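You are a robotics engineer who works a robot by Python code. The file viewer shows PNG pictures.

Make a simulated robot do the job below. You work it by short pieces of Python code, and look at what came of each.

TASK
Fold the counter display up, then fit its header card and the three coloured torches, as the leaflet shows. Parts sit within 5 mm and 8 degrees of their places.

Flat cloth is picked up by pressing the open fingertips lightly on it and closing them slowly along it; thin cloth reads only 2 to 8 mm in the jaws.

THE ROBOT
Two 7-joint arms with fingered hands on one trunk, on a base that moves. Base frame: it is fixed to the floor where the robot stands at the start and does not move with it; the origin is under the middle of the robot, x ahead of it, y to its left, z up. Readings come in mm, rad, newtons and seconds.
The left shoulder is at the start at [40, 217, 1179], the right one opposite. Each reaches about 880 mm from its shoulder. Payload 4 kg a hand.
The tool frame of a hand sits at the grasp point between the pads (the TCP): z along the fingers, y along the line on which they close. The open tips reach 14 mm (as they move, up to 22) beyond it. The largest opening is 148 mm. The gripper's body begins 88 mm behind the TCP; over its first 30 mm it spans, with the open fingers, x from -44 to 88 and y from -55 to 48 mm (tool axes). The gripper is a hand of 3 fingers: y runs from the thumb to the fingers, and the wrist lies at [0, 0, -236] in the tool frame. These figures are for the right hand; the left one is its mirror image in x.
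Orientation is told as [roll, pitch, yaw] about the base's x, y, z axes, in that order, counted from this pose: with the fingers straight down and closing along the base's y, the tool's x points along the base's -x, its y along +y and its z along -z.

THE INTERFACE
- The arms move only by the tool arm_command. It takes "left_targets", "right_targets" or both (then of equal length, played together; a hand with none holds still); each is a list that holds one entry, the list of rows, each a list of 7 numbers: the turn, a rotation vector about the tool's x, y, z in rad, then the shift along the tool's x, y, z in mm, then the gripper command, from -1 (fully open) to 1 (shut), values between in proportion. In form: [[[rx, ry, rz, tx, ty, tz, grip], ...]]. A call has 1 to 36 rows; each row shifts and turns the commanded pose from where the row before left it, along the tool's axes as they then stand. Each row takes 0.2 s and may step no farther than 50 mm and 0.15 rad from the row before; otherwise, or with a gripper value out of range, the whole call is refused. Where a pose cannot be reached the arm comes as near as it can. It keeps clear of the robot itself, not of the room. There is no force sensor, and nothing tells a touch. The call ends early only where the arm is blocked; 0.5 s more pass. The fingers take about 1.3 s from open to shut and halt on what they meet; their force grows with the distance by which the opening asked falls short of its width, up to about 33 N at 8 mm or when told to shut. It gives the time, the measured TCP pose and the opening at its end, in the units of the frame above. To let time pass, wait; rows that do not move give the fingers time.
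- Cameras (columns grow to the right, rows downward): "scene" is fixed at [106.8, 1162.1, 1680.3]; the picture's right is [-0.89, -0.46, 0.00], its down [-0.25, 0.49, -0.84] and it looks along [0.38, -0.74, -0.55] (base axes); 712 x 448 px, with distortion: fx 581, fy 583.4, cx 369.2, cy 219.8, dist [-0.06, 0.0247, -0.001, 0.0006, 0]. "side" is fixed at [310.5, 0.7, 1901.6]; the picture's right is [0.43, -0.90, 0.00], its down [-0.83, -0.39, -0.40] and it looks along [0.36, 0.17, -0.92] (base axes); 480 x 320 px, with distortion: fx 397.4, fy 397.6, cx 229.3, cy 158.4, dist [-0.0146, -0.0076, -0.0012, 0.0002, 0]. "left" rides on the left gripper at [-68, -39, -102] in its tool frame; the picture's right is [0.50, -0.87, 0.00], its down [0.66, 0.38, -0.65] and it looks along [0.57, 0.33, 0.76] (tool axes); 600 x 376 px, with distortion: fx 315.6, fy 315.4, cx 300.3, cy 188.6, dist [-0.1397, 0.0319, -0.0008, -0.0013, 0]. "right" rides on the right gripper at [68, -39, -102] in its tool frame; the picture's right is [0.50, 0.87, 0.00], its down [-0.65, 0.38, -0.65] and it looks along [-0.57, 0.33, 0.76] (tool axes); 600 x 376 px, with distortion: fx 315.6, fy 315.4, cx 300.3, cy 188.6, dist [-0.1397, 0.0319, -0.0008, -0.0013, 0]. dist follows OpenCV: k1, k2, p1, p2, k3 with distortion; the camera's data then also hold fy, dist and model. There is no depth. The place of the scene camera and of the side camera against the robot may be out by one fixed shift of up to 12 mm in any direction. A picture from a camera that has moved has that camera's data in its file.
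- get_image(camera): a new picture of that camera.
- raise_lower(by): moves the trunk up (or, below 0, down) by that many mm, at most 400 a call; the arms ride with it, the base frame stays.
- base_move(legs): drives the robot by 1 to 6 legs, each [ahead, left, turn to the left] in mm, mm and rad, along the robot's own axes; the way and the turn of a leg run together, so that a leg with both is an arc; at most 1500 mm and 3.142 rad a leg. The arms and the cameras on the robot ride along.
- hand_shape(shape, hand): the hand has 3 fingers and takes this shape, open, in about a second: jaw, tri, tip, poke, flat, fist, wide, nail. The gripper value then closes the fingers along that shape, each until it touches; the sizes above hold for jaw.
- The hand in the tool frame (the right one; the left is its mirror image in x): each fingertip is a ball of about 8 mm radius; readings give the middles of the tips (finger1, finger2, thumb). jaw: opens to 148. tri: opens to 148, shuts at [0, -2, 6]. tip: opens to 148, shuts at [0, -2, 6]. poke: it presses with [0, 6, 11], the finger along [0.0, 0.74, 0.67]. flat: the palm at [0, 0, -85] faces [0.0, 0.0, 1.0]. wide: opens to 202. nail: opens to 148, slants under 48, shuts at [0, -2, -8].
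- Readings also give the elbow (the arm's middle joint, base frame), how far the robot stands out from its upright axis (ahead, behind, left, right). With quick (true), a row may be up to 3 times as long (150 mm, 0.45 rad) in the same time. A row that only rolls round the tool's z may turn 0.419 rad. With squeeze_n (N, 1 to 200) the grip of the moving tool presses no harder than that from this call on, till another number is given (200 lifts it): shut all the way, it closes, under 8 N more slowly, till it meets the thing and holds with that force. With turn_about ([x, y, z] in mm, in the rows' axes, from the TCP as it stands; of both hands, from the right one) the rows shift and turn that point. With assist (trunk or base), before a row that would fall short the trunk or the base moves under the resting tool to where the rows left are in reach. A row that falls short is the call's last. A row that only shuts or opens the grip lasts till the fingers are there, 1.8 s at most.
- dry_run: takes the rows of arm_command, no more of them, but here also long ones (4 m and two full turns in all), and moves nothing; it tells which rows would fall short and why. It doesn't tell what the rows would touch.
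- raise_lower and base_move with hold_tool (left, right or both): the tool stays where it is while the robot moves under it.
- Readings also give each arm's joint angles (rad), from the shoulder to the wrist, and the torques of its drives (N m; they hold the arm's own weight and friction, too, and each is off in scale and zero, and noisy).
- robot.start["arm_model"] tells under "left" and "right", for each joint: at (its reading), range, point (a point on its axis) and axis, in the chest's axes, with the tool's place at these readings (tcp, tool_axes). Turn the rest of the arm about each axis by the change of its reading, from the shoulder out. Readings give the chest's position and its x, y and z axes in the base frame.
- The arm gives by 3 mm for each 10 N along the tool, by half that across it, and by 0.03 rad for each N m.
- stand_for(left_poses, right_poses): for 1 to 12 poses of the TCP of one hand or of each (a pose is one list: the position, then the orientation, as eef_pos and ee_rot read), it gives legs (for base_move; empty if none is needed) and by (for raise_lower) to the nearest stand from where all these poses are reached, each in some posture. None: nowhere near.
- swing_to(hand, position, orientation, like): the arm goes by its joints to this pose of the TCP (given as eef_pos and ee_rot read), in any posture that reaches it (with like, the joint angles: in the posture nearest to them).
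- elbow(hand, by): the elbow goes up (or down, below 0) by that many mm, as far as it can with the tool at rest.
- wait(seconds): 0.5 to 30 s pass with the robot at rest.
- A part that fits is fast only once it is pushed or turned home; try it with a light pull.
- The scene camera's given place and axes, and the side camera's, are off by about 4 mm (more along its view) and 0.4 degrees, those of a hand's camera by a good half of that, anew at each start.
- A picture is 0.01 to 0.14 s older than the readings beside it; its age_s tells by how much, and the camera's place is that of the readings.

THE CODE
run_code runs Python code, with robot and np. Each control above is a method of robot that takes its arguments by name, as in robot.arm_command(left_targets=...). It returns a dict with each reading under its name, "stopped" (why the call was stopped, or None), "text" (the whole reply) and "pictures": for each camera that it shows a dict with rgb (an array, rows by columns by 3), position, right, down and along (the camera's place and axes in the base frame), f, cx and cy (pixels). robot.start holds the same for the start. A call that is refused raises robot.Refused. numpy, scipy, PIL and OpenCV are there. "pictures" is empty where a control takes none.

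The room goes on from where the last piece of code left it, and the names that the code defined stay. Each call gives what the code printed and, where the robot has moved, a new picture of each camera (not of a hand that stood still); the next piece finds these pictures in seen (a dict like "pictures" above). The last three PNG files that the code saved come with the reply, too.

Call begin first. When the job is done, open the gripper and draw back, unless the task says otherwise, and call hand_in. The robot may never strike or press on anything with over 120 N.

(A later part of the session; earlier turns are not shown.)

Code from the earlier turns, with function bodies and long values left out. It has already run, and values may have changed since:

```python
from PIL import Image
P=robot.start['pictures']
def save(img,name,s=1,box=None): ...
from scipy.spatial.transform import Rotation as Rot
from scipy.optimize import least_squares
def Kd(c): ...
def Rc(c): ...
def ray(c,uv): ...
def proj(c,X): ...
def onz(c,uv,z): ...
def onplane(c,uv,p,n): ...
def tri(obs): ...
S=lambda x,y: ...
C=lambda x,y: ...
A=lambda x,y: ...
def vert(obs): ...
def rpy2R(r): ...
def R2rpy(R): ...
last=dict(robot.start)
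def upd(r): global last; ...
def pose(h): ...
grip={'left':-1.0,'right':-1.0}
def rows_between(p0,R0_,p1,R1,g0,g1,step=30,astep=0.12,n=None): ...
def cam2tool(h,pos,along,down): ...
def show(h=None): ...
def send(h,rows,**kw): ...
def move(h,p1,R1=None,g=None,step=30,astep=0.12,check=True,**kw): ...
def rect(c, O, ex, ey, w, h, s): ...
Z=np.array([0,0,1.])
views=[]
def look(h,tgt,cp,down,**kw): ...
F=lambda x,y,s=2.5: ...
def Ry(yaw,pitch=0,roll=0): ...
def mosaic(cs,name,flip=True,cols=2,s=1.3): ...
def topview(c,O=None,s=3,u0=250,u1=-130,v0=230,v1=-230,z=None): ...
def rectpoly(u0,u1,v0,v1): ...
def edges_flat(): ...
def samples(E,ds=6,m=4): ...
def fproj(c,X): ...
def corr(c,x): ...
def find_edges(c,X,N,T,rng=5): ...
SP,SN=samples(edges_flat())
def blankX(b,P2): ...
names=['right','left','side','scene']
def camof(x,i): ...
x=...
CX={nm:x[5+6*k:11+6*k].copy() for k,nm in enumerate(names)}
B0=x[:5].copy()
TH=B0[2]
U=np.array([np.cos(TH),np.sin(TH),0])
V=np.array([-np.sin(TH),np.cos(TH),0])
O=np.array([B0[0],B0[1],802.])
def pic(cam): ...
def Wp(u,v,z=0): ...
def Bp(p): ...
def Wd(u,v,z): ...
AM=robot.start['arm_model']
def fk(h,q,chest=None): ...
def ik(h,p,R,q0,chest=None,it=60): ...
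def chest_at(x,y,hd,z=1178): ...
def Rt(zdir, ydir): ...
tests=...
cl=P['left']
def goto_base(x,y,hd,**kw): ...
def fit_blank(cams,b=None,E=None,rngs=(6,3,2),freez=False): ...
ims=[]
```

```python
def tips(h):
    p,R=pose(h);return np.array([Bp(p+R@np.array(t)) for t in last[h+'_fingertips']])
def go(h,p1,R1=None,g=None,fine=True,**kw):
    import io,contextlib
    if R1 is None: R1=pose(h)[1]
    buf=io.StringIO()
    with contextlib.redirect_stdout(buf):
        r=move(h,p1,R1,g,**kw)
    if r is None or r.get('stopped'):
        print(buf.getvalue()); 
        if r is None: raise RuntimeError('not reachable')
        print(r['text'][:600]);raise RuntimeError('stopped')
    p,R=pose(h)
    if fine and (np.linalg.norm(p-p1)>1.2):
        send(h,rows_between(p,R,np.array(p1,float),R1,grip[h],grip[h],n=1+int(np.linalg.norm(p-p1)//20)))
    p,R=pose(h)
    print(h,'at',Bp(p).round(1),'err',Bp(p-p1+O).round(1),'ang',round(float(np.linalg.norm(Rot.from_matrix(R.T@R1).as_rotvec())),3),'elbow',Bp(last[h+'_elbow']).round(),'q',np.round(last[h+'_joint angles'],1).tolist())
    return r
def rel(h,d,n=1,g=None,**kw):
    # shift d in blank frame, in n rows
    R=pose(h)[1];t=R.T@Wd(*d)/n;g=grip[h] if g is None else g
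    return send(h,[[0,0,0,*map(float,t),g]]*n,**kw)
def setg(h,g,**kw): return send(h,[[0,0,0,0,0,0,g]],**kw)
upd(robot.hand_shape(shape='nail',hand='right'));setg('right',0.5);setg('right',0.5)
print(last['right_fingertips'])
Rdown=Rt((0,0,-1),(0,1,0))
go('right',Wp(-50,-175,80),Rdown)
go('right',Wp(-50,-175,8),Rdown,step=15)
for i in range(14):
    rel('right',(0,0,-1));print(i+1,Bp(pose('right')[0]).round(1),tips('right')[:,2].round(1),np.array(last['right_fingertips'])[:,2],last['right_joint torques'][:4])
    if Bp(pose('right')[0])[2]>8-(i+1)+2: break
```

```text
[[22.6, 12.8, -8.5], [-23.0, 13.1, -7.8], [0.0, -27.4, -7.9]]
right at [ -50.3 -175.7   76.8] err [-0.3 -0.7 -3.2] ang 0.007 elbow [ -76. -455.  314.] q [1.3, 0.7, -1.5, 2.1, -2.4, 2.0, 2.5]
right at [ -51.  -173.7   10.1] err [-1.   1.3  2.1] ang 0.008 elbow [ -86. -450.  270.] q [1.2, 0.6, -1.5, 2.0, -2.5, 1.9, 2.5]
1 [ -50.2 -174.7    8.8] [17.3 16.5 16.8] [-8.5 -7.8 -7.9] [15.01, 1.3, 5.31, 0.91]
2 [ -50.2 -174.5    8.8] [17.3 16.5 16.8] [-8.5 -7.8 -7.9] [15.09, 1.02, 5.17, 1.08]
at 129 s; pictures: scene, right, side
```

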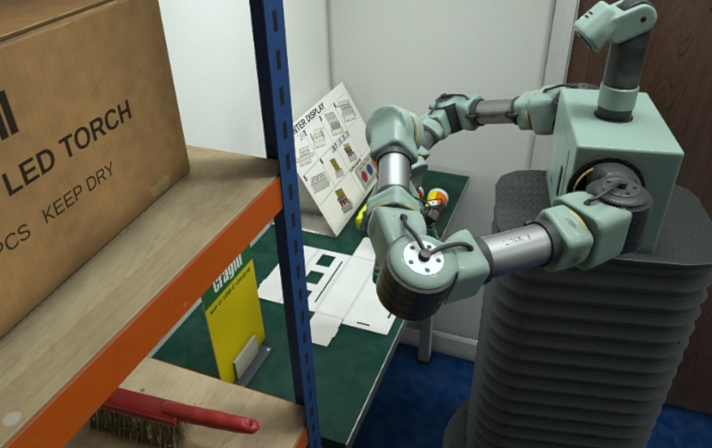

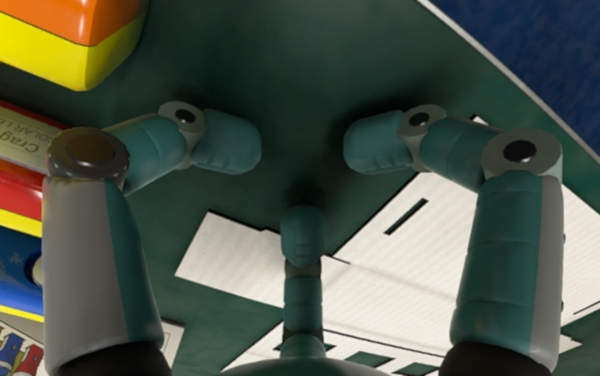

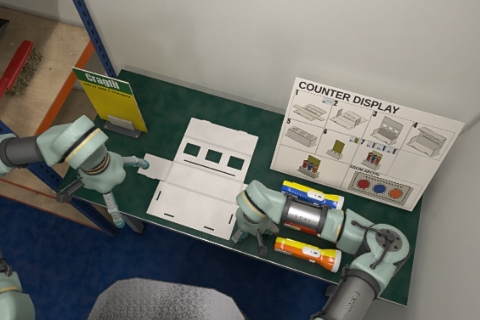

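```python
def pr(tag,h='right'): print(tag,Bp(pose(h)[0]).round(1),np.round(last[h+'_ee_rot'],3).tolist(),last['time'],last['chest position'])
pr('start')
rel('right',(0,0,60),n=3);pr('+60')
upd(robot.wait(seconds=1));pr('wait')
rel('right',(0,0,0));pr('zero')
rel('right',(0,0,0));pr('zero')
rel('right',(0,0,2));pr('+2')
rel('right',(0,0,-2));pr('-2')
rel('right',(0,0,-2));pr('-2')
rel('right',(0,0,-2));pr('-2')
rel('right',(0,0,-36),n=3);pr('-36')
upd(robot.wait(seconds=1));pr('wait')
rel('right',(0,0,-1));pr('-1')
rel('right',(0,0,-1));pr('-1')
rel('right',(0,0,-1));pr('-1')
rel('right',(0,0,-1));pr('-1')
rel('right',(0,3,0));pr('v+3')
rel('right',(0,-3,0));pr('v-3')
rel('right',(3,0,0));pr('u+3')
rel('right',(-3,0,0));pr('u-3')
```

```text
start [ -50.2 -174.5    8.8] [-0.004, 0.003, 0.128] 128.5 [153.0, 77.6, 1177.1]
+60 [ -53.1 -175.9   68.9] [-0.004, 0.003, 0.128] 129.6 [152.9, 77.7, 1177.1]
wait [ -53.1 -175.8   68.7] [-0.004, 0.003, 0.128] 130.6 [153.0, 77.6, 1177.1]
zero [ -53.1 -175.8   68.7] [-0.004, 0.003, 0.128] 130.8 [153.0, 77.6, 1177.1]
zero [ -53.1 -175.8   68.7] [-0.004, 0.003, 0.128] 131.1 [153.0, 77.6, 1177.1]
+2 [ -50.6 -175.1   70.7] [-0.004, 0.003, 0.126] 131.7 [153.0, 77.6, 1177.1]
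-2 [ -50.1 -175.1   67.7] [-0.004, 0.003, 0.126] 132.3 [153.0, 77.6, 1177.1]
-2 [ -51.2 -175.    65.8] [-0.004, 0.003, 0.128] 132.9 [153.0, 77.6, 1177.1]
-2 [ -50.  -174.2   63.8] [-0.004, 0.003, 0.128] 133.4 [153.0, 77.6, 1177.1]
-36 [ -51.  -173.7   26.5] [-0.004, 0.003, 0.128] 134.4 [153.0, 77.6, 1177.1]
wait [ -51.5 -174.1   26.6] [-0.004, 0.003, 0.128] 135.4 [153.0, 77.6, 1177.1]
-1 [ -51.1 -175.2   26.6] [-0.004, 0.003, 0.128] 136.0 [153.0, 77.6, 1177.1]
-1 [ -50.3 -175.6   25.8] [-0.004, 0.003, 0.128] 136.5 [153.0, 77.6, 1177.1]
-1 [ -50.6 -174.3   24.9] [-0.004, 0.003, 0.128] 137.0 [153.0, 77.6, 1177.1]
-1 [ -49.9 -174.2   22.3] [-0.004, 0.003, 0.128] 137.6 [153.0, 77.6, 1177.1]
v+3 [ -49.9 -172.2   23.3] [-0.004, 0.003, 0.128] 138.1 [153.0, 77.7, 1177.1]
v-3 [ -49.5 -175.1   23.2] [-0.002, 0.003, 0.128] 138.9 [153.0, 77.6, 1177.1]
u+3 [ -47.2 -175.1   23.8] [-0.004, 0.003, 0.126] 139.6 [153.0, 77.6, 1177.1]
u-3 [ -50.7 -174.4   22.4] [-0.004, 0.003, 0.128] 140.3 [153.0, 77.6, 1177.1]
at 140 s; pictures: scene, right, side
```

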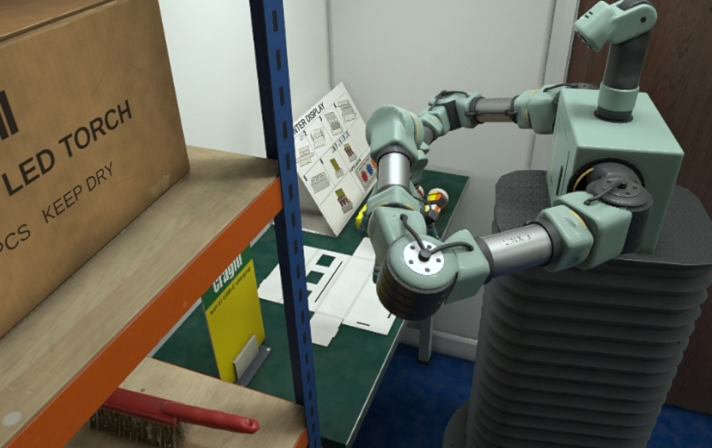

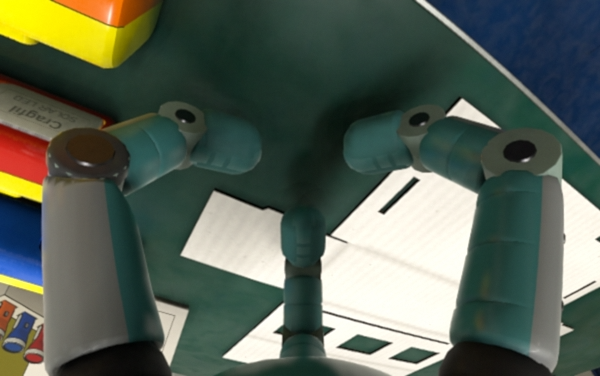

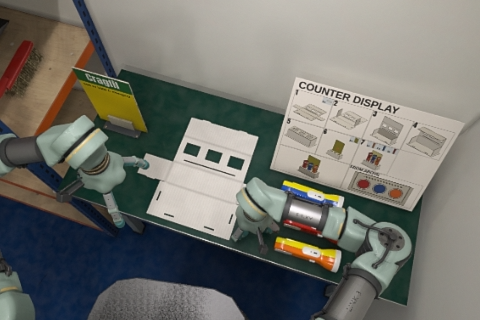

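```python
CMD={}
def apply_rows(h,rows):
    p,R=CMD[h]
    for r in rows:
        p=p+R@np.array(r[3:6]);R=R@Rot.from_rotvec(r[:3]).as_matrix()
    CMD[h]=(p,R)
def send2(rowsd,**kw):
    n=len(next(iter(rowsd.values())));r=None
    for i in range(0,n,36):
        r=upd(robot.arm_command(**{h+'_targets':[rows[i:i+36]] for h,rows in rowsd.items()},**kw))
        for h,rows in rowsd.items():
            grip[h]=rows[i:i+36][-1][6];apply_rows(h,rows[i:i+36])
        if r.get('stopped') or 'short' in r['text']:
            print(r['text'][:900])
            for h in rowsd: CMD[h]=pose(h)
            raise RuntimeError('stopped')
    return r
def send(h,rows,**kw): return send2({h:rows},**kw)
def rel(h,d,n=1,g=None,**kw):
    R=CMD[h][1];t=R.T@Wd(*d)/n;g=grip[h] if g is None else g
    return send(h,[[0,0,0,*map(float,t),g]]*n,**kw)
def sync(h,n=6,fresh=False):
    if fresh or h not in CMD: CMD[h]=pose(h)
    dp=[];dr=[]
    for d in [(0,0,1.5),(1.5,0,0),(0,1.5,0),(-1.5,0,0),(0,0,-1.5),(0,-1.5,0)][:n]:
        rel(h,d);p,R=pose(h);dp.append(p-CMD[h][0]);dr.append(Rot.from_matrix(R@CMD[h][1].T).as_rotvec())
    dp=np.array(dp)[1:];dr=np.array(dr)[1:]
    CMD[h]=(CMD[h][0]+dp.mean(0),Rot.from_rotvec(dr.mean(0)).as_matrix()@CMD[h][1])
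    print('sync',h,dp.mean(0).round(1),dp.std(0).round(1),np.round(dr.mean(0),4).tolist())
def st(h):
    p,R=pose(h);pc,Rc_=CMD[h]
    print(h,'at',Bp(p).round(1),'err',Bp(p-pc+O).round(1),'ang',round(float(np.linalg.norm(Rot.from_matrix(R.T@Rc_).as_rotvec())),3),'open',last[h+'_opening'],'elbow',Bp(last[h+'_elbow']).round(),'q',np.round(last[h+'_joint angles'],1).tolist())
def plan(h,wps,step=30,astep=0.12):
    p,R=CMD[h];g=grip[h];rows=[]
    for w in wps:
        p1=np.array(w[0],float);R1=w[1] if len(w)>1 and w[1] is not None else R;g1=w[2] if len(w)>2 and w[2] is not None else g
        rows+=rows_between(p,R,p1,R1,g,g1,step,astep);p,R,g=p1,R1,g1
    return rows
def merge(rows,k):
    out=[]
    for i in range(0,len(rows),k):
        R=np.eye(3);t=np.zeros(3)
        for r in rows[i:i+k]: t=t+R@np.array(r[3:6]);R=R@Rot.from_rotvec(r[:3]).as_matrix()
        out.append([*map(float,Rot.from_matrix(R).as_rotvec()),*map(float,t),r[6]])
    return out
def dry(rowsd):
    n=len(next(iter(rowsd.values())));k=int(np.ceil(n/36))
    d=robot.dry_run(**{h+'_targets':[merge(r,k)] for h,r in rowsd.items()})
    ok='every row is in reach' in d['text']
    if not ok: print(d['text'])
    return ok
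def path(h,wps,step=30,astep=0.12,check=True,quiet=False,**kw):
    rows=plan(h,wps,step,astep)
    if check and not dry({h:rows}): raise RuntimeError('unreachable')
    r=send(h,rows,**kw)
    if not quiet: st(h)
    return r
def go(h,p1,R1=None,g=None,**kw): return path(h,[(p1,R1,g)],**kw)
sync('right');sync('left')
go('right',Wp(-50,-175,5),Rdown,step=6)
def probe(h,d,n,thr=2.0,verbose=True):
    d=np.array(d,float);dn=d/np.linalg.norm(d)
    for i in range(n):
        rel(h,d);e=Bp(CMD[h][0]-pose(h)[0]+O)@dn
        if verbose: print(i+1,'cmd',Bp(CMD[h][0]).round(1),'meas',Bp(pose(h)[0]).round(1),'e',round(e,1),'tipz',np.array(last[h+'_fingertips'])[:,2],last[h+'_joint torques'][:4])
        if e>thr: break
probe('right',(0,0,-1),14,2.5)
```

```text
sync right [ 0.9 -0.4  0.9] [0.7 0.9 0.6] [0.0004, 0.0001, -0.0]
sync left [ 1.9  0.2 -0.9] [0.5 0.5 1. ] [-0.0, 0.0, 0.0008]
right at [ -50.1 -174.3    3.7] err [-0.1  0.7 -1.3] ang 0.008 open 36.3 elbow [ -89. -449.  263.] q [1.2, 0.6, -1.5, 2.0, -2.5, 1.9, 2.5]
1 cmd [ -50. -175.    4.] meas [ -51.8 -174.2    3.3] e -0.7 tipz [-8.5 -7.8 -7.9] [14.62, 1.75, 4.87, 1.64]
2 cmd [ -50. -175.    3.] meas [ -51.9 -174.3    3.2] e 0.2 tipz [-8.5 -7.8 -7.9] [14.87, 1.83, 5.23, 1.15]
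3 cmd [ -50. -175.    2.] meas [ -51.4 -173.8    1.4] e -0.6 tipz [-8.5 -7.8 -7.9] [14.83, 0.74, 5.16, 0.88]
4 cmd [ -50. -175.    1.] meas [ -51.4 -173.7    1.3] e 0.3 tipz [-8.5 -7.8 -7.9] [14.78, 1.18, 5.02, 1.3]
5 cmd [ -50. -175.   -0.] meas [ -51.3 -174.6    0.3] e 0.3 tipz [-8.5 -7.8 -7.9] [14.6, 0.75, 5.18, 0.89]
6 cmd [ -50. -175.   -1.] meas [ -51.6 -174.    -0.8] e 0.2 tipz [-8.5 -7.8 -7.9] [14.74, 1.9, 5.21, 1.08]
7 cmd [ -50. -175.   -2.] meas [ -52.2 -174.    -0.1] e 1.9 tipz [-8.5 -7.8 -7.9] [14.39, 1.11, 4.89, 1.16]
8 cmd [ -50. -175.   -3.] meas [ -52.2 -174.1   -0.5] e 2.5 tipz [-8.5 -7.8 -7.9] [14.58, 1.24, 5.21, 1.24]
at 151 s; pictures: scene, right, side
```

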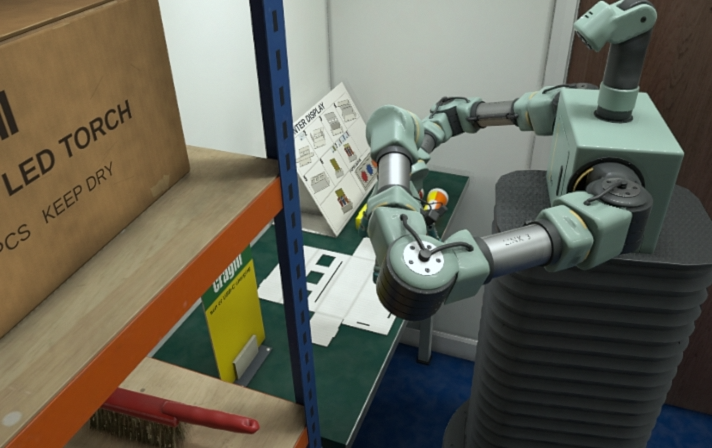

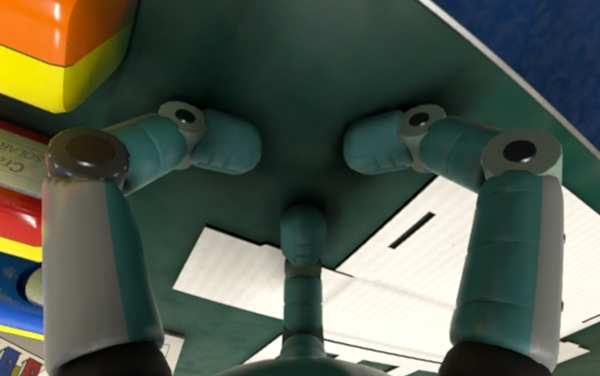

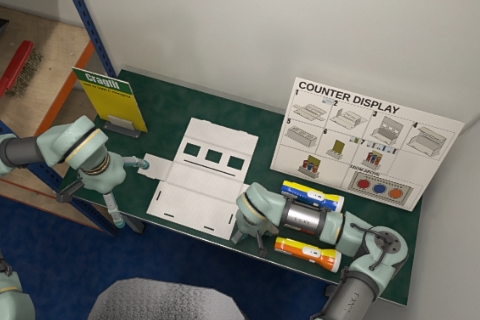

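```python
probe('right',(0,0,-1),4,6)
c=pic('right');save(c['rgb'],'a.png',4,(130,60,470,290))
probe('right',(0,0,1),10,60)
```

```text
1 cmd [ -50. -175.   -4.] meas [ -50.8 -176.3   -2.9] e 1.1 tipz [-8.5 -7.2 -7.9] [13.73, 1.41, 4.61, 0.56]
2 cmd [ -50. -175.   -5.] meas [ -50.8 -176.2   -3.1] e 1.9 tipz [-8.8 -7.2 -7.9] [13.02, 0.95, 3.77, 0.75]
3 cmd [ -50. -175.   -6.] meas [ -50.8 -176.2   -3.1] e 2.9 tipz [-8.8 -7.2 -7.9] [12.45, 1.24, 3.97, 0.09]
4 cmd [ -50. -175.   -7.] meas [ -50.4 -176.1   -3.1] e 3.9 tipz [-8.8 -7.4 -8.1] [12.05, 0.38, 3.09, -0.34]
1 cmd [ -50. -175.   -6.] meas [ -50.2 -176.1   -2.9] e -3.1 tipz [-7.9 -7.4 -8.1] [13.29, 2.25, 3.48, -0.2]
2 cmd [ -50. -175.   -5.] meas [ -49.8 -174.6   -2.6] e -2.4 tipz [-7.9 -8.5 -8.1] [14.07, 1.88, 3.62, 0.16]
3 cmd [ -50. -175.   -4.] meas [ -49.8 -174.7   -2.7] e -1.3 tipz [-7.9 -8.  -7.9] [13.73, 1.56, 3.81, 0.5]
4 cmd [ -50. -175.   -3.] meas [ -49.8 -174.6   -2.5] e -0.5 tipz [-7.8 -8.  -7.9] [14.53, 0.44, 4.46, 1.06]
5 cmd [ -50. -175.   -2.] meas [ -49.8 -174.7   -2.3] e 0.3 tipz [-7.8 -7.7 -7.9] [15.23, 1.68, 4.92, 1.36]
6 cmd [ -50. -175.   -1.] meas [ -49.9 -174.6   -2.2] e 1.2 tipz [-7.8 -8.2 -7.9] [14.76, 0.94, 4.81, 1.0]
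7 cmd [ -50. -175.   -0.] meas [ -50.  -175.1    0.3] e -0.3 tipz [-8.4 -8.2 -7.9] [15.57, 1.79, 5.51, 1.38]
8 cmd [ -50. -175.    1.] meas [ -49.9 -175.1    0.6] e 0.4 tipz [-8.4 -8.2 -7.9] [15.82, 1.84, 5.44, 1.67]
9 cmd [ -50. -175.    2.] meas [ -48.9 -175.2    2. ] e -0.0 tipz [-8.4 -8.2 -7.9] [15.81, 2.02, 5.45, 1.5]
10 cmd [ -50. -175.    3.] meas [ -49.8 -176.4    4.1] e -1.1 tipz [-8.4 -8.2 -7.9] [15.69, 0.91, 5.05, 1.36]
at 158 s; pictures: scene, right, side, a.png
```

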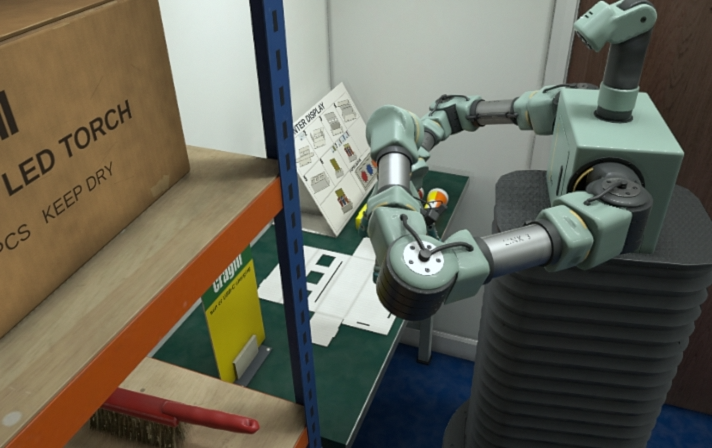

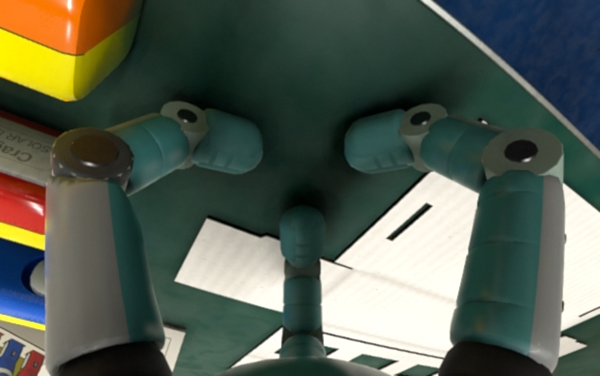

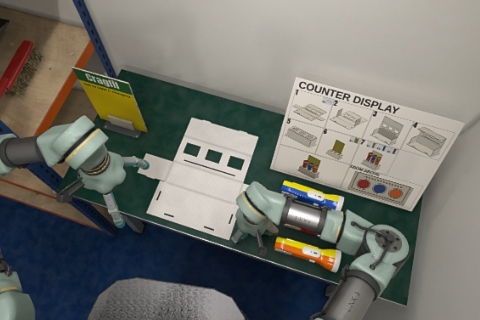

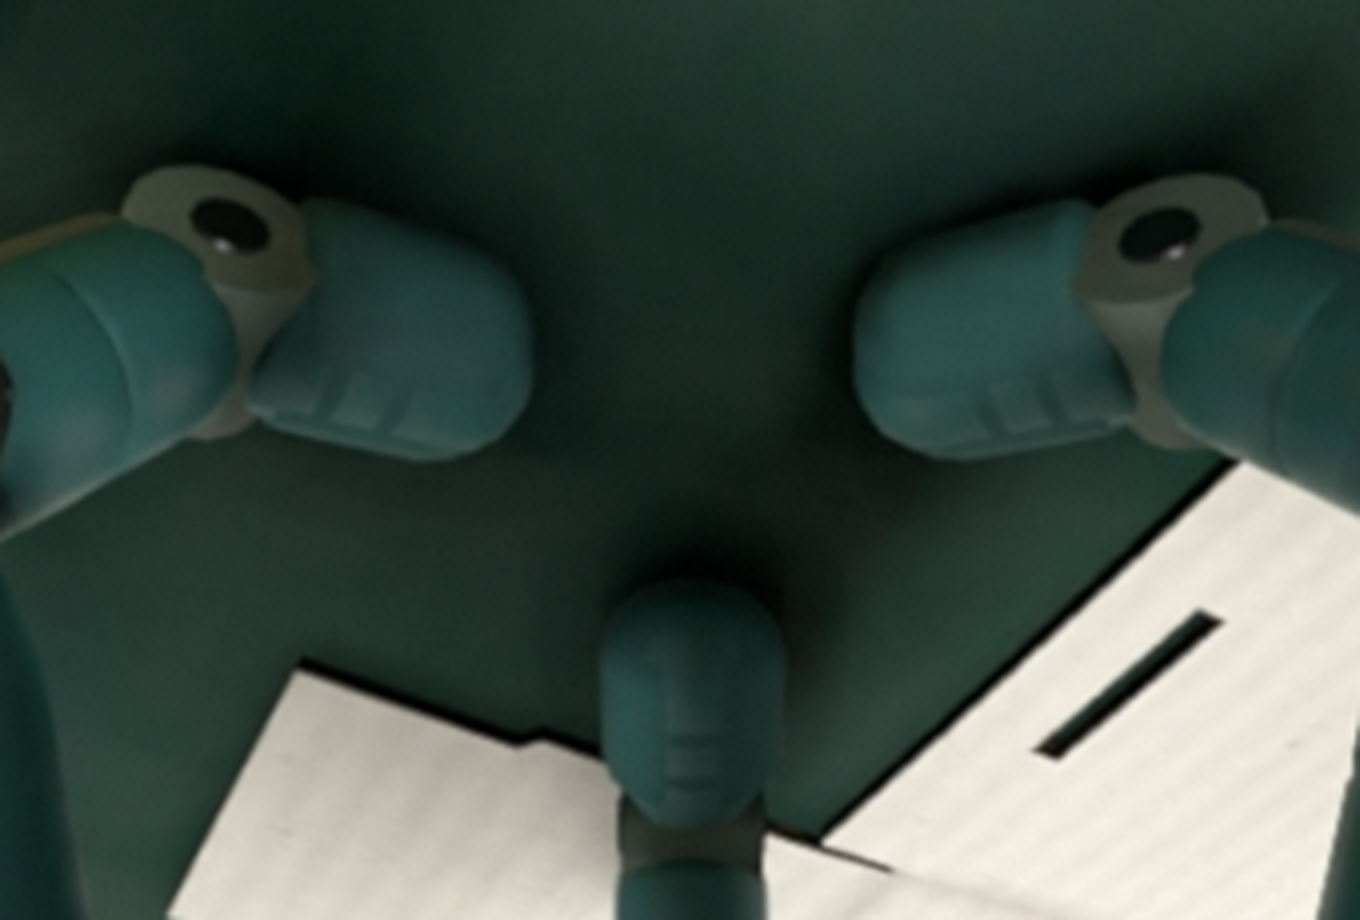

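```python
from PIL import ImageDraw
def grid(img,u0,u1,v0,v1,s,step=20):
    im=Image.fromarray(img);d=ImageDraw.Draw(im,'RGBA')
    for u in range(int(np.ceil(u1/step))*step,int(u0)+1,step):
        y=(u0-u)*s;d.line([(0,y),(im.width,y)],fill=(255,0,255,70));d.text((2,y),str(u),fill=(255,0,255,255))
    for v in range(int(np.ceil(v1/step))*step,int(v0)+1,step):
        xx=(v0-v)*s;d.line([(xx,0),(xx,im.height)],fill=(255,0,255,70));d.text((xx+2,2),str(v),fill=(255,0,255,255))
    return np.array(im)
def tv(c,u0,u1,v0,v1,z=0,s=3,g=20):
    im=rect(c,Wp(u0,v0,z),-V,-U,v0-v1,u0-u1,s)
    return grid(im,u0,u1,v0,v1,s,g) if g else im
go('right',Wp(-20,-180,120),Rdown)
setg('right',-1);upd(robot.hand_shape(shape='jaw',hand='right'))
def look(h,tgt,cp,down,**kw):
    p1,R1=cam2tool(h,Wp(*cp),Wp(*tgt)-Wp(*cp),Wd(*down))
    print('tips z',[round(float(Bp(p1+R1@np.array(t))[2])) for t in last[h+'_fingertips']])
    go(h,p1,R1,**kw);c=pic(h);views.append(c);return c
t1=look('right',(0,-310,15),(-70,-310,290),(1,0,0))
t2=look('right',(0,-310,15),(-190,-310,210),(1,0,0))
save(tv(t1,130,-130,-180,-440,z=15,s=5),'a.png');save(t2['rgb'][::-1,::-1],'b.png',2.5)
```

```text
right at [ -19.5 -180.6  119. ] err [ 0.5 -0.6 -1. ] ang 0.01 open 37.1 elbow [ -72. -457.  340.] q [1.4, 0.7, -1.5, 2.0, -2.3, 2.0, 2.4]
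tips z [176, 121, 175]
right at [ -45.7 -308.7  162.3] err [-1.5  0.8 -0.5] ang 0.004 open 147.4 elbow [-115. -532.  366.] q [1.5, 0.9, -1.5, 1.8, -2.0, 2.3, 2.3]
tips z [104, 111, 103]
right at [-106.4 -310.1  113.4] err [-2.3 -0.6  0.7] ang 0.011 open 147.4 elbow [-170. -587.  335.] q [1.3, 1.1, -1.3, 2.5, -2.4, 2.0, 2.9]
at 166 s; pictures: scene, right, side, a.png, b.png
```

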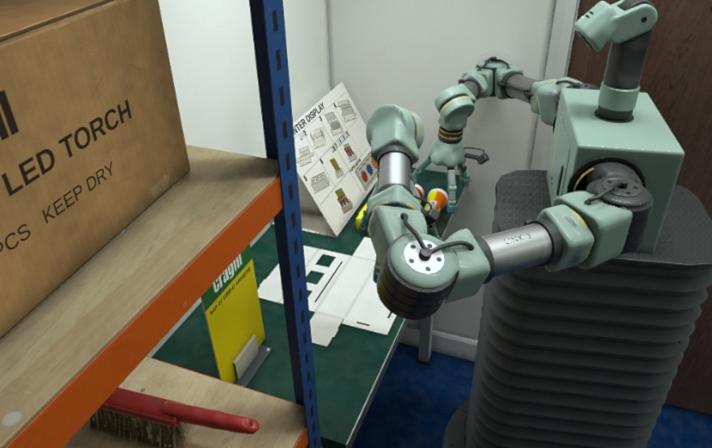

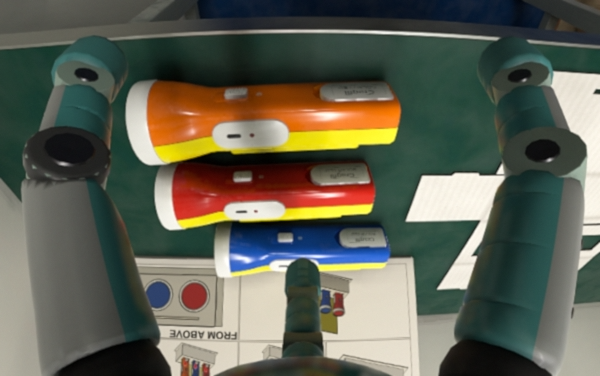

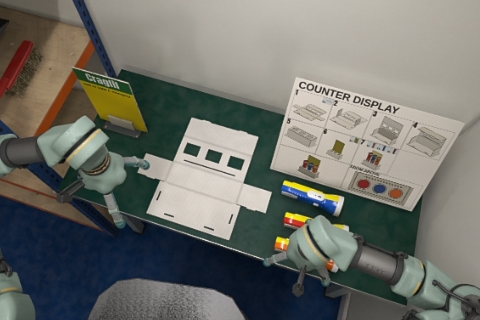

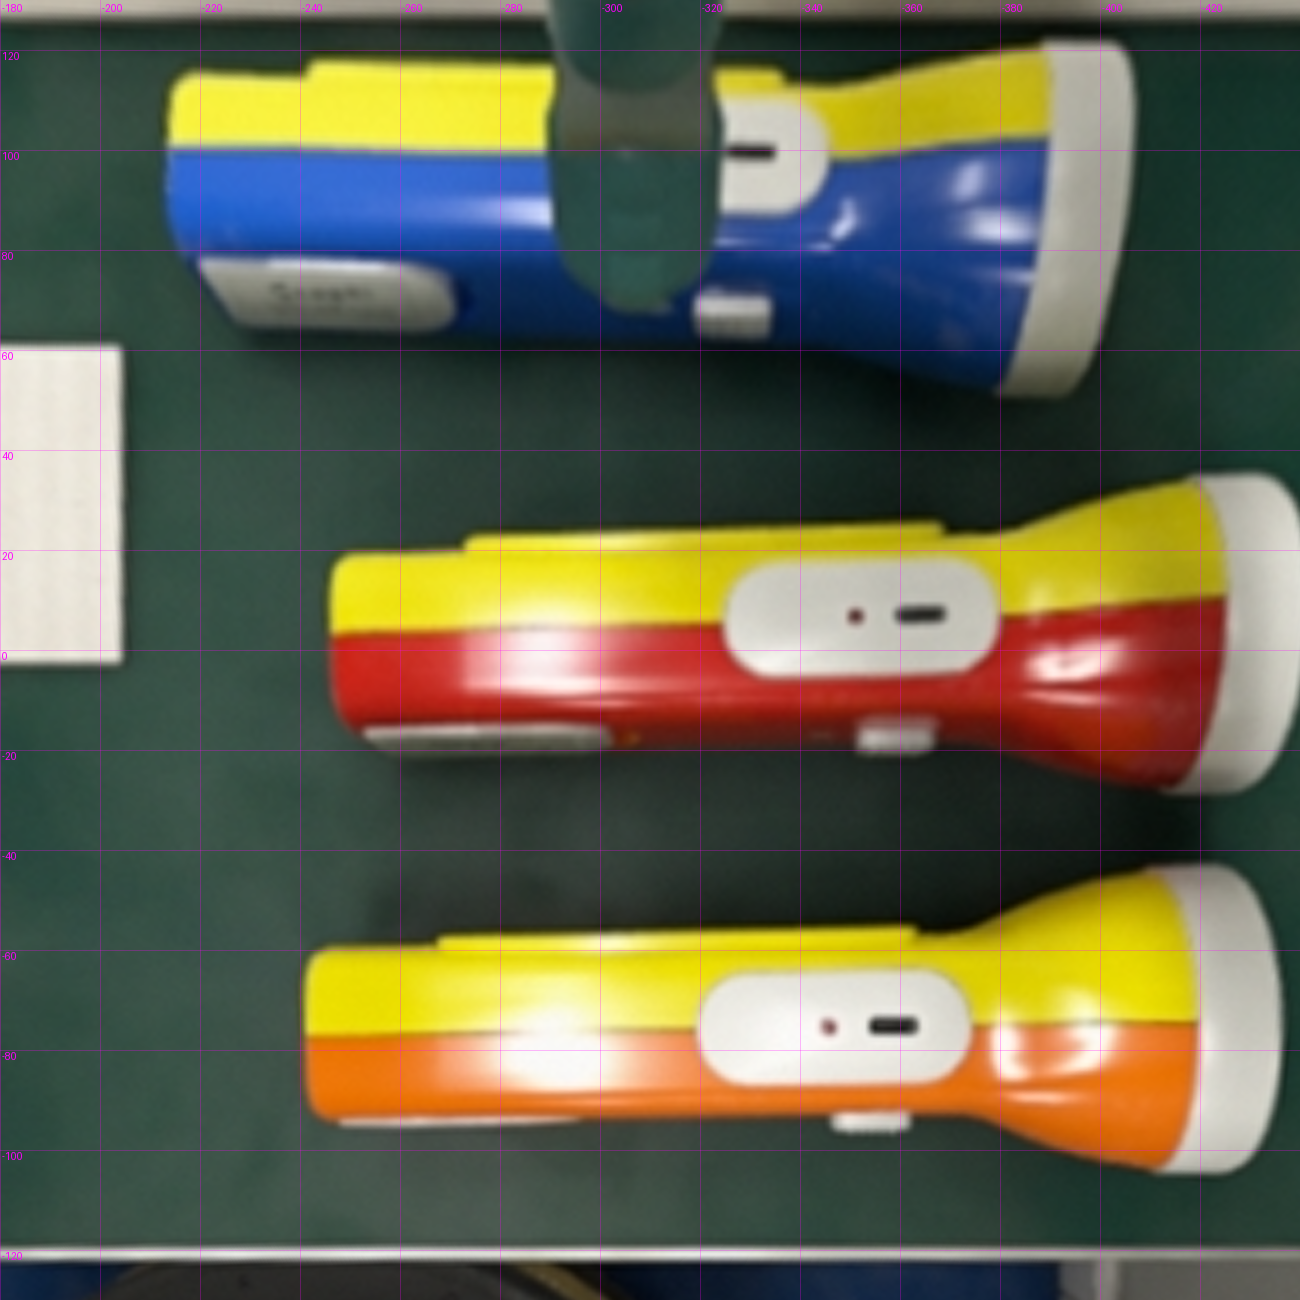

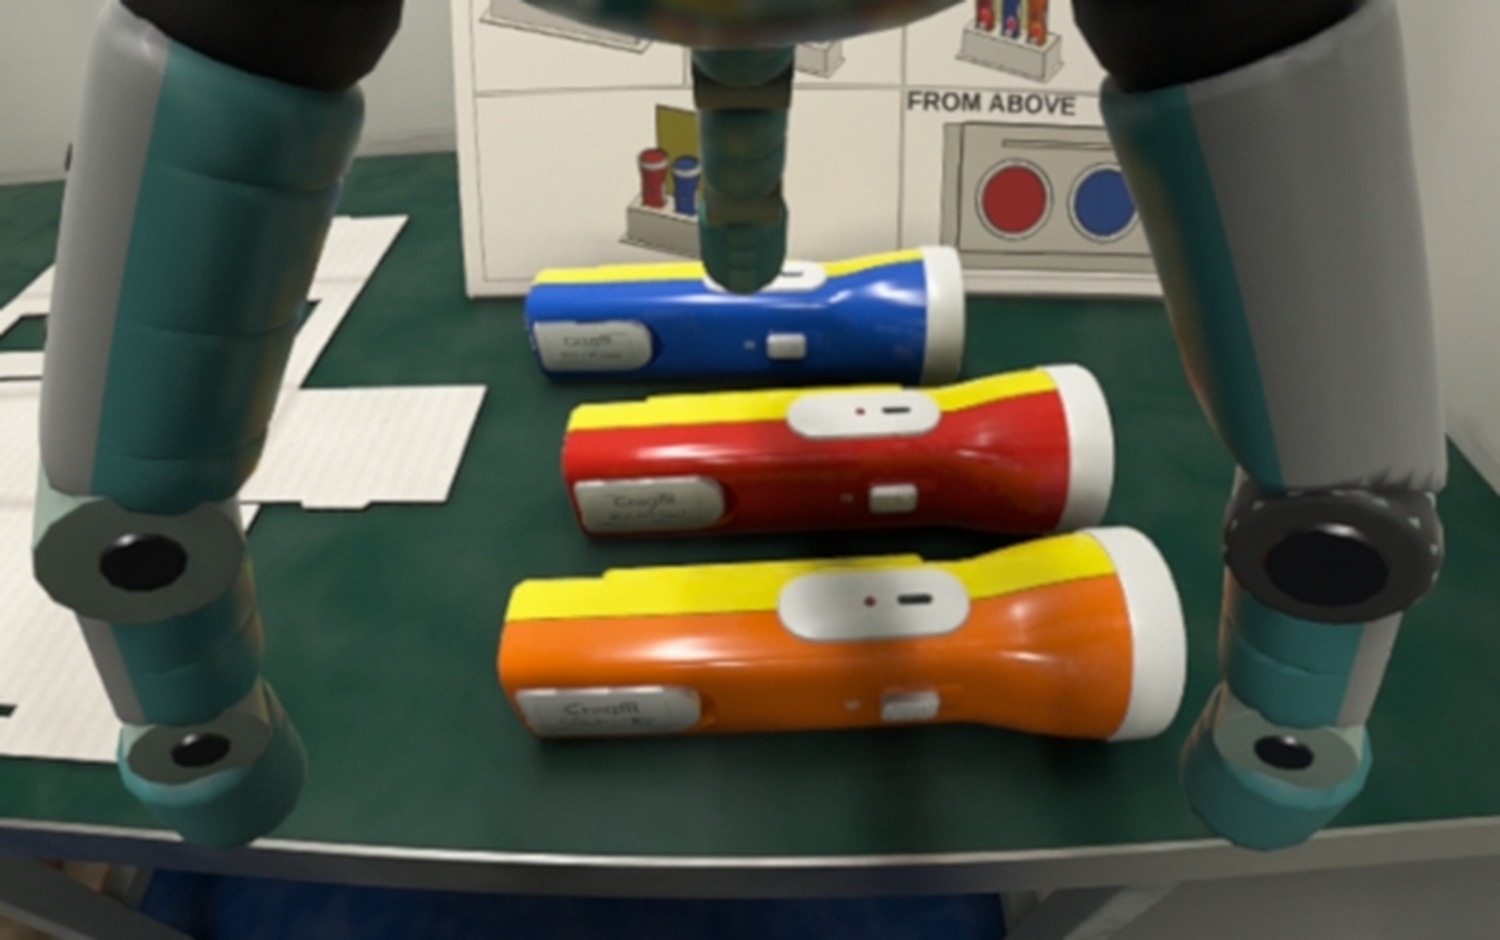

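```python
print(last['stands out'],last['right_joint torques'])
def predict(h,rows):
    p,R=CMD[h];q=np.array(last[h+'_joint angles']);out=[]
    for r in merge(rows,2):
        p=p+R@np.array(r[3:6]);R=R@Rot.from_rotvec(r[:3]).as_matrix()
        q,e,pts=ik(h,p,R,q);out.append((Bp(pts[3]),Bp(pts[5]),q))
    return out
def elbow_ok(h,rows):
    o=predict(h,rows);E=np.array([a[0] for a in o]);e0=Bp(last[h+'_elbow'])
    if h=='right':
        m=E[:,1].min()
        if m<-535 and m<e0[1]-3: print('right elbow would go to',E[E[:,1].argmin()]);return False
    else:
        d=np.where(E[:,0]>-88,444-E[:,1],np.hypot(E[:,0]+88,np.maximum(444-E[:,1],0)))
        d0=444-e0[1] if e0[0]>-88 else np.hypot(e0[0]+88,max(444-e0[1],0))
        if d.min()<135 and d.min()<d0-3: print('left elbow would go to',E[d.argmin()]);return False
    return True
def path(h,wps,step=30,astep=0.12,check=True,quiet=False,force=False,**kw):
    rows=plan(h,wps,step,astep)
    if check and not force and not elbow_ok(h,rows): raise RuntimeError('elbow')
    if check and not dry({h:rows}): raise RuntimeError('unreachable')
    r=send(h,rows,**kw)
    if not quiet: st(h)
    return r
a6=np.radians(6)
Rn=Rt((0,np.sin(a6),-np.cos(a6)),(0,1,0))
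go('right',Wp(0,-185,130),Rn)
upd(robot.hand_shape(shape='nail',hand='right'));setg('right',0.35);setg('right',0.35);print(last['right_fingertips'])
setg('left',1)
a=np.radians(25);Rl=Rt((0,-np.sin(a),-np.cos(a)),(0,-1,0))
go('left',Wp(30,30,100),Rl);print(last['left_fingertips'])
go('left',Wp(30,30,22),Rl,step=15)
probe('left',(0,0,-2),8,3)
```

```text
[479.0, 276.0, 506.0, 599.0] [9.87, 2.1, 4.75, -0.06, 0.2, -0.09, 0.05]
right at [   0.7 -185.7  132.6] err [ 0.7 -0.7  2.6] ang 0.005 open 147.4 elbow [ -82. -480.  343.] q [1.4, 0.7, -1.4, 2.0, -2.2, 1.9, 2.4]
[[28.2, 16.5, -7.9], [-27.3, 16.4, -7.7], [-0.5, -31.7, -7.0]]
left at [ 27.8  27.8 102.8] err [-2.2 -2.2  2.8] ang 0.003 open 0.0 elbow [-191.  298.  252.] q [1.2, 0.4, -1.1, 1.5, -2.3, 1.9, 1.8]
[[-5.0, 3.1, 5.9], [5.0, 3.4, 5.9], [1.0, -6.4, 4.7]]
left at [29.3 28.2 24.7] err [-0.7 -1.8  2.7] ang 0.003 open 0.0 elbow [-205.  287.  213.] q [1.0, 0.4, -1.1, 1.4, -2.3, 1.7, 1.7]
1 cmd [30. 30. 20.] meas [28.8 29.4 22.1] e 2.1 tipz [5.9 5.9 4.7] [17.1, 0.65, 5.73, 2.87]
2 cmd [30. 30. 18.] meas [30.7 30.  20.2] e 2.2 tipz [5.9 5.9 4.7] [16.58, 0.0, 5.53, 3.03]
3 cmd [30. 30. 16.] meas [29.2 29.5 17.7] e 1.7 tipz [5.9 5.9 4.7] [17.06, 0.97, 5.61, 2.83]
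4 cmd [30. 30. 14.] meas [30.3 28.9 16.2] e 2.2 tipz [5.9 5.9 4.7] [17.44, 0.21, 5.25, 3.04]
5 cmd [30. 30. 12.] meas [29.9 31.3 16.3] e 4.3 tipz [5.9 5.9 4.8] [14.51, 1.66, 4.38, 2.99]
at 184 s; pictures: scene, right, left, side
```

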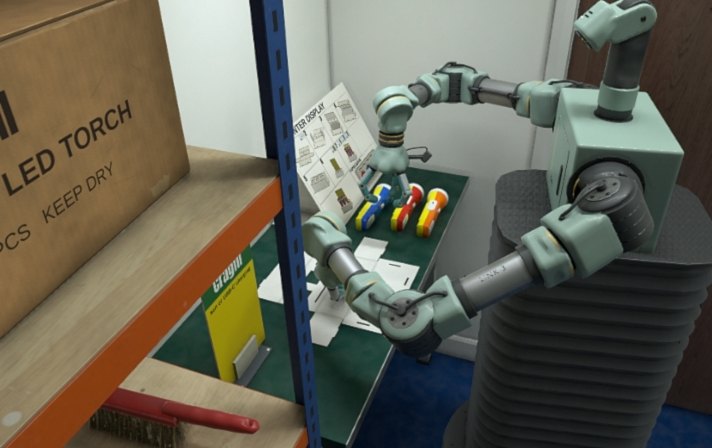

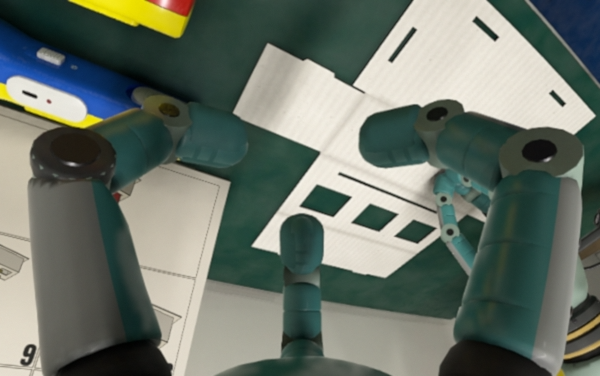

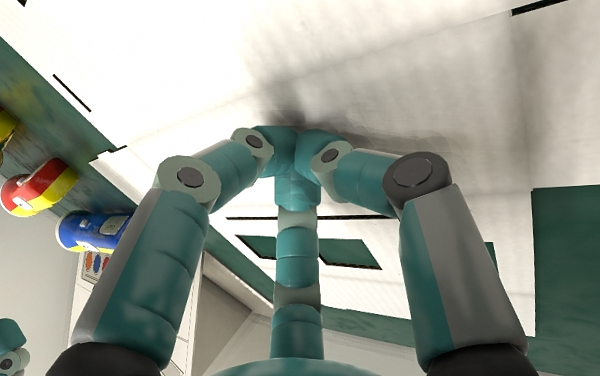

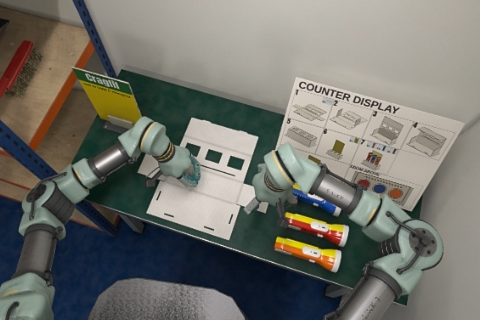

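```python
rel('left',(0,0,-2));st('left');print(last['left_joint torques'])
def tcp_for(tip_b,off,R): return Wp(*tip_b)-R@np.array(off,float)
thN=np.array([-0.3,-31.8,-7.8])
go('right',tcp_for((33,-216,50),thN,Rn),Rn)
go('right',tcp_for((33,-216,12),thN,Rn),Rn,step=10)
print(tips('right'))
for i in range(6):
    rel('right',(0,0,-1.5));print(Bp(CMD['right'][0]+Rn@thN).round(1),tips('right')[2].round(1),tips('right')[:2,2].round(1),last['right_joint torques'][:4])
c=pic('right');save(c['rgb'],'a.png',4,(100,20,400,290))
c=pic('left');save(c['rgb'],'b.png',6,(0,90,200,260))
```

```text
left at [29.9 31.5 15.9] err [-0.1  1.5  5.9] ang 0.004 open 0.0 elbow [-203.  286.  207.] q [1.0, 0.4, -1.1, 1.4, -2.3, 1.7, 1.7]
[13.71, 0.38, 2.52, 2.22, -0.05, 0.05, -0.01]
right at [  31.6 -184.4   46.1] err [-1.1 -0.9  0.5] ang 0.009 open 48.4 elbow [ -84. -469.  293.] q [1.3, 0.7, -1.4, 1.8, -2.3, 1.7, 2.3]
right at [  32.9 -182.5    9.3] err [0.2 1.1 1.7] ang 0.009 open 48.4 elbow [ -87. -464.  272.] q [1.2, 0.7, -1.5, 1.7, -2.3, 1.7, 2.3]
[[   4.69 -166.9    18.85]
 [  60.19 -167.11   18.92]
 [  33.31 -214.77   12.72]]
[  33.  -216.    10.5] [  34.3 -215.3   10.5] [16.7 16.7] [16.08, 1.54, 5.64, 0.73]
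[  33. -216.    9.] [  32.2 -215.3    8.9] [15.1 15.1] [16.12, 1.22, 5.71, 0.91]
[  33.  -216.     7.5] [  33.1 -214.1    8.1] [14.3 14.3] [16.55, 1.17, 5.8, 0.85]
[  33. -216.    6.] [  33.6 -214.3    8.3] [14.5 14.5] [16.15, 1.12, 5.73, 0.78]
[  33.  -216.     4.5] [  33.9 -215.7    5.3] [11.5 11.5] [16.08, 1.36, 5.45, 0.75]
[  33. -216.    3.] [  33.2 -215.4    5.4] [11.4 11.5] [15.04, 1.92, 4.8, 0.7]
at 191 s; pictures: scene, right, side, a.png, b.png
```

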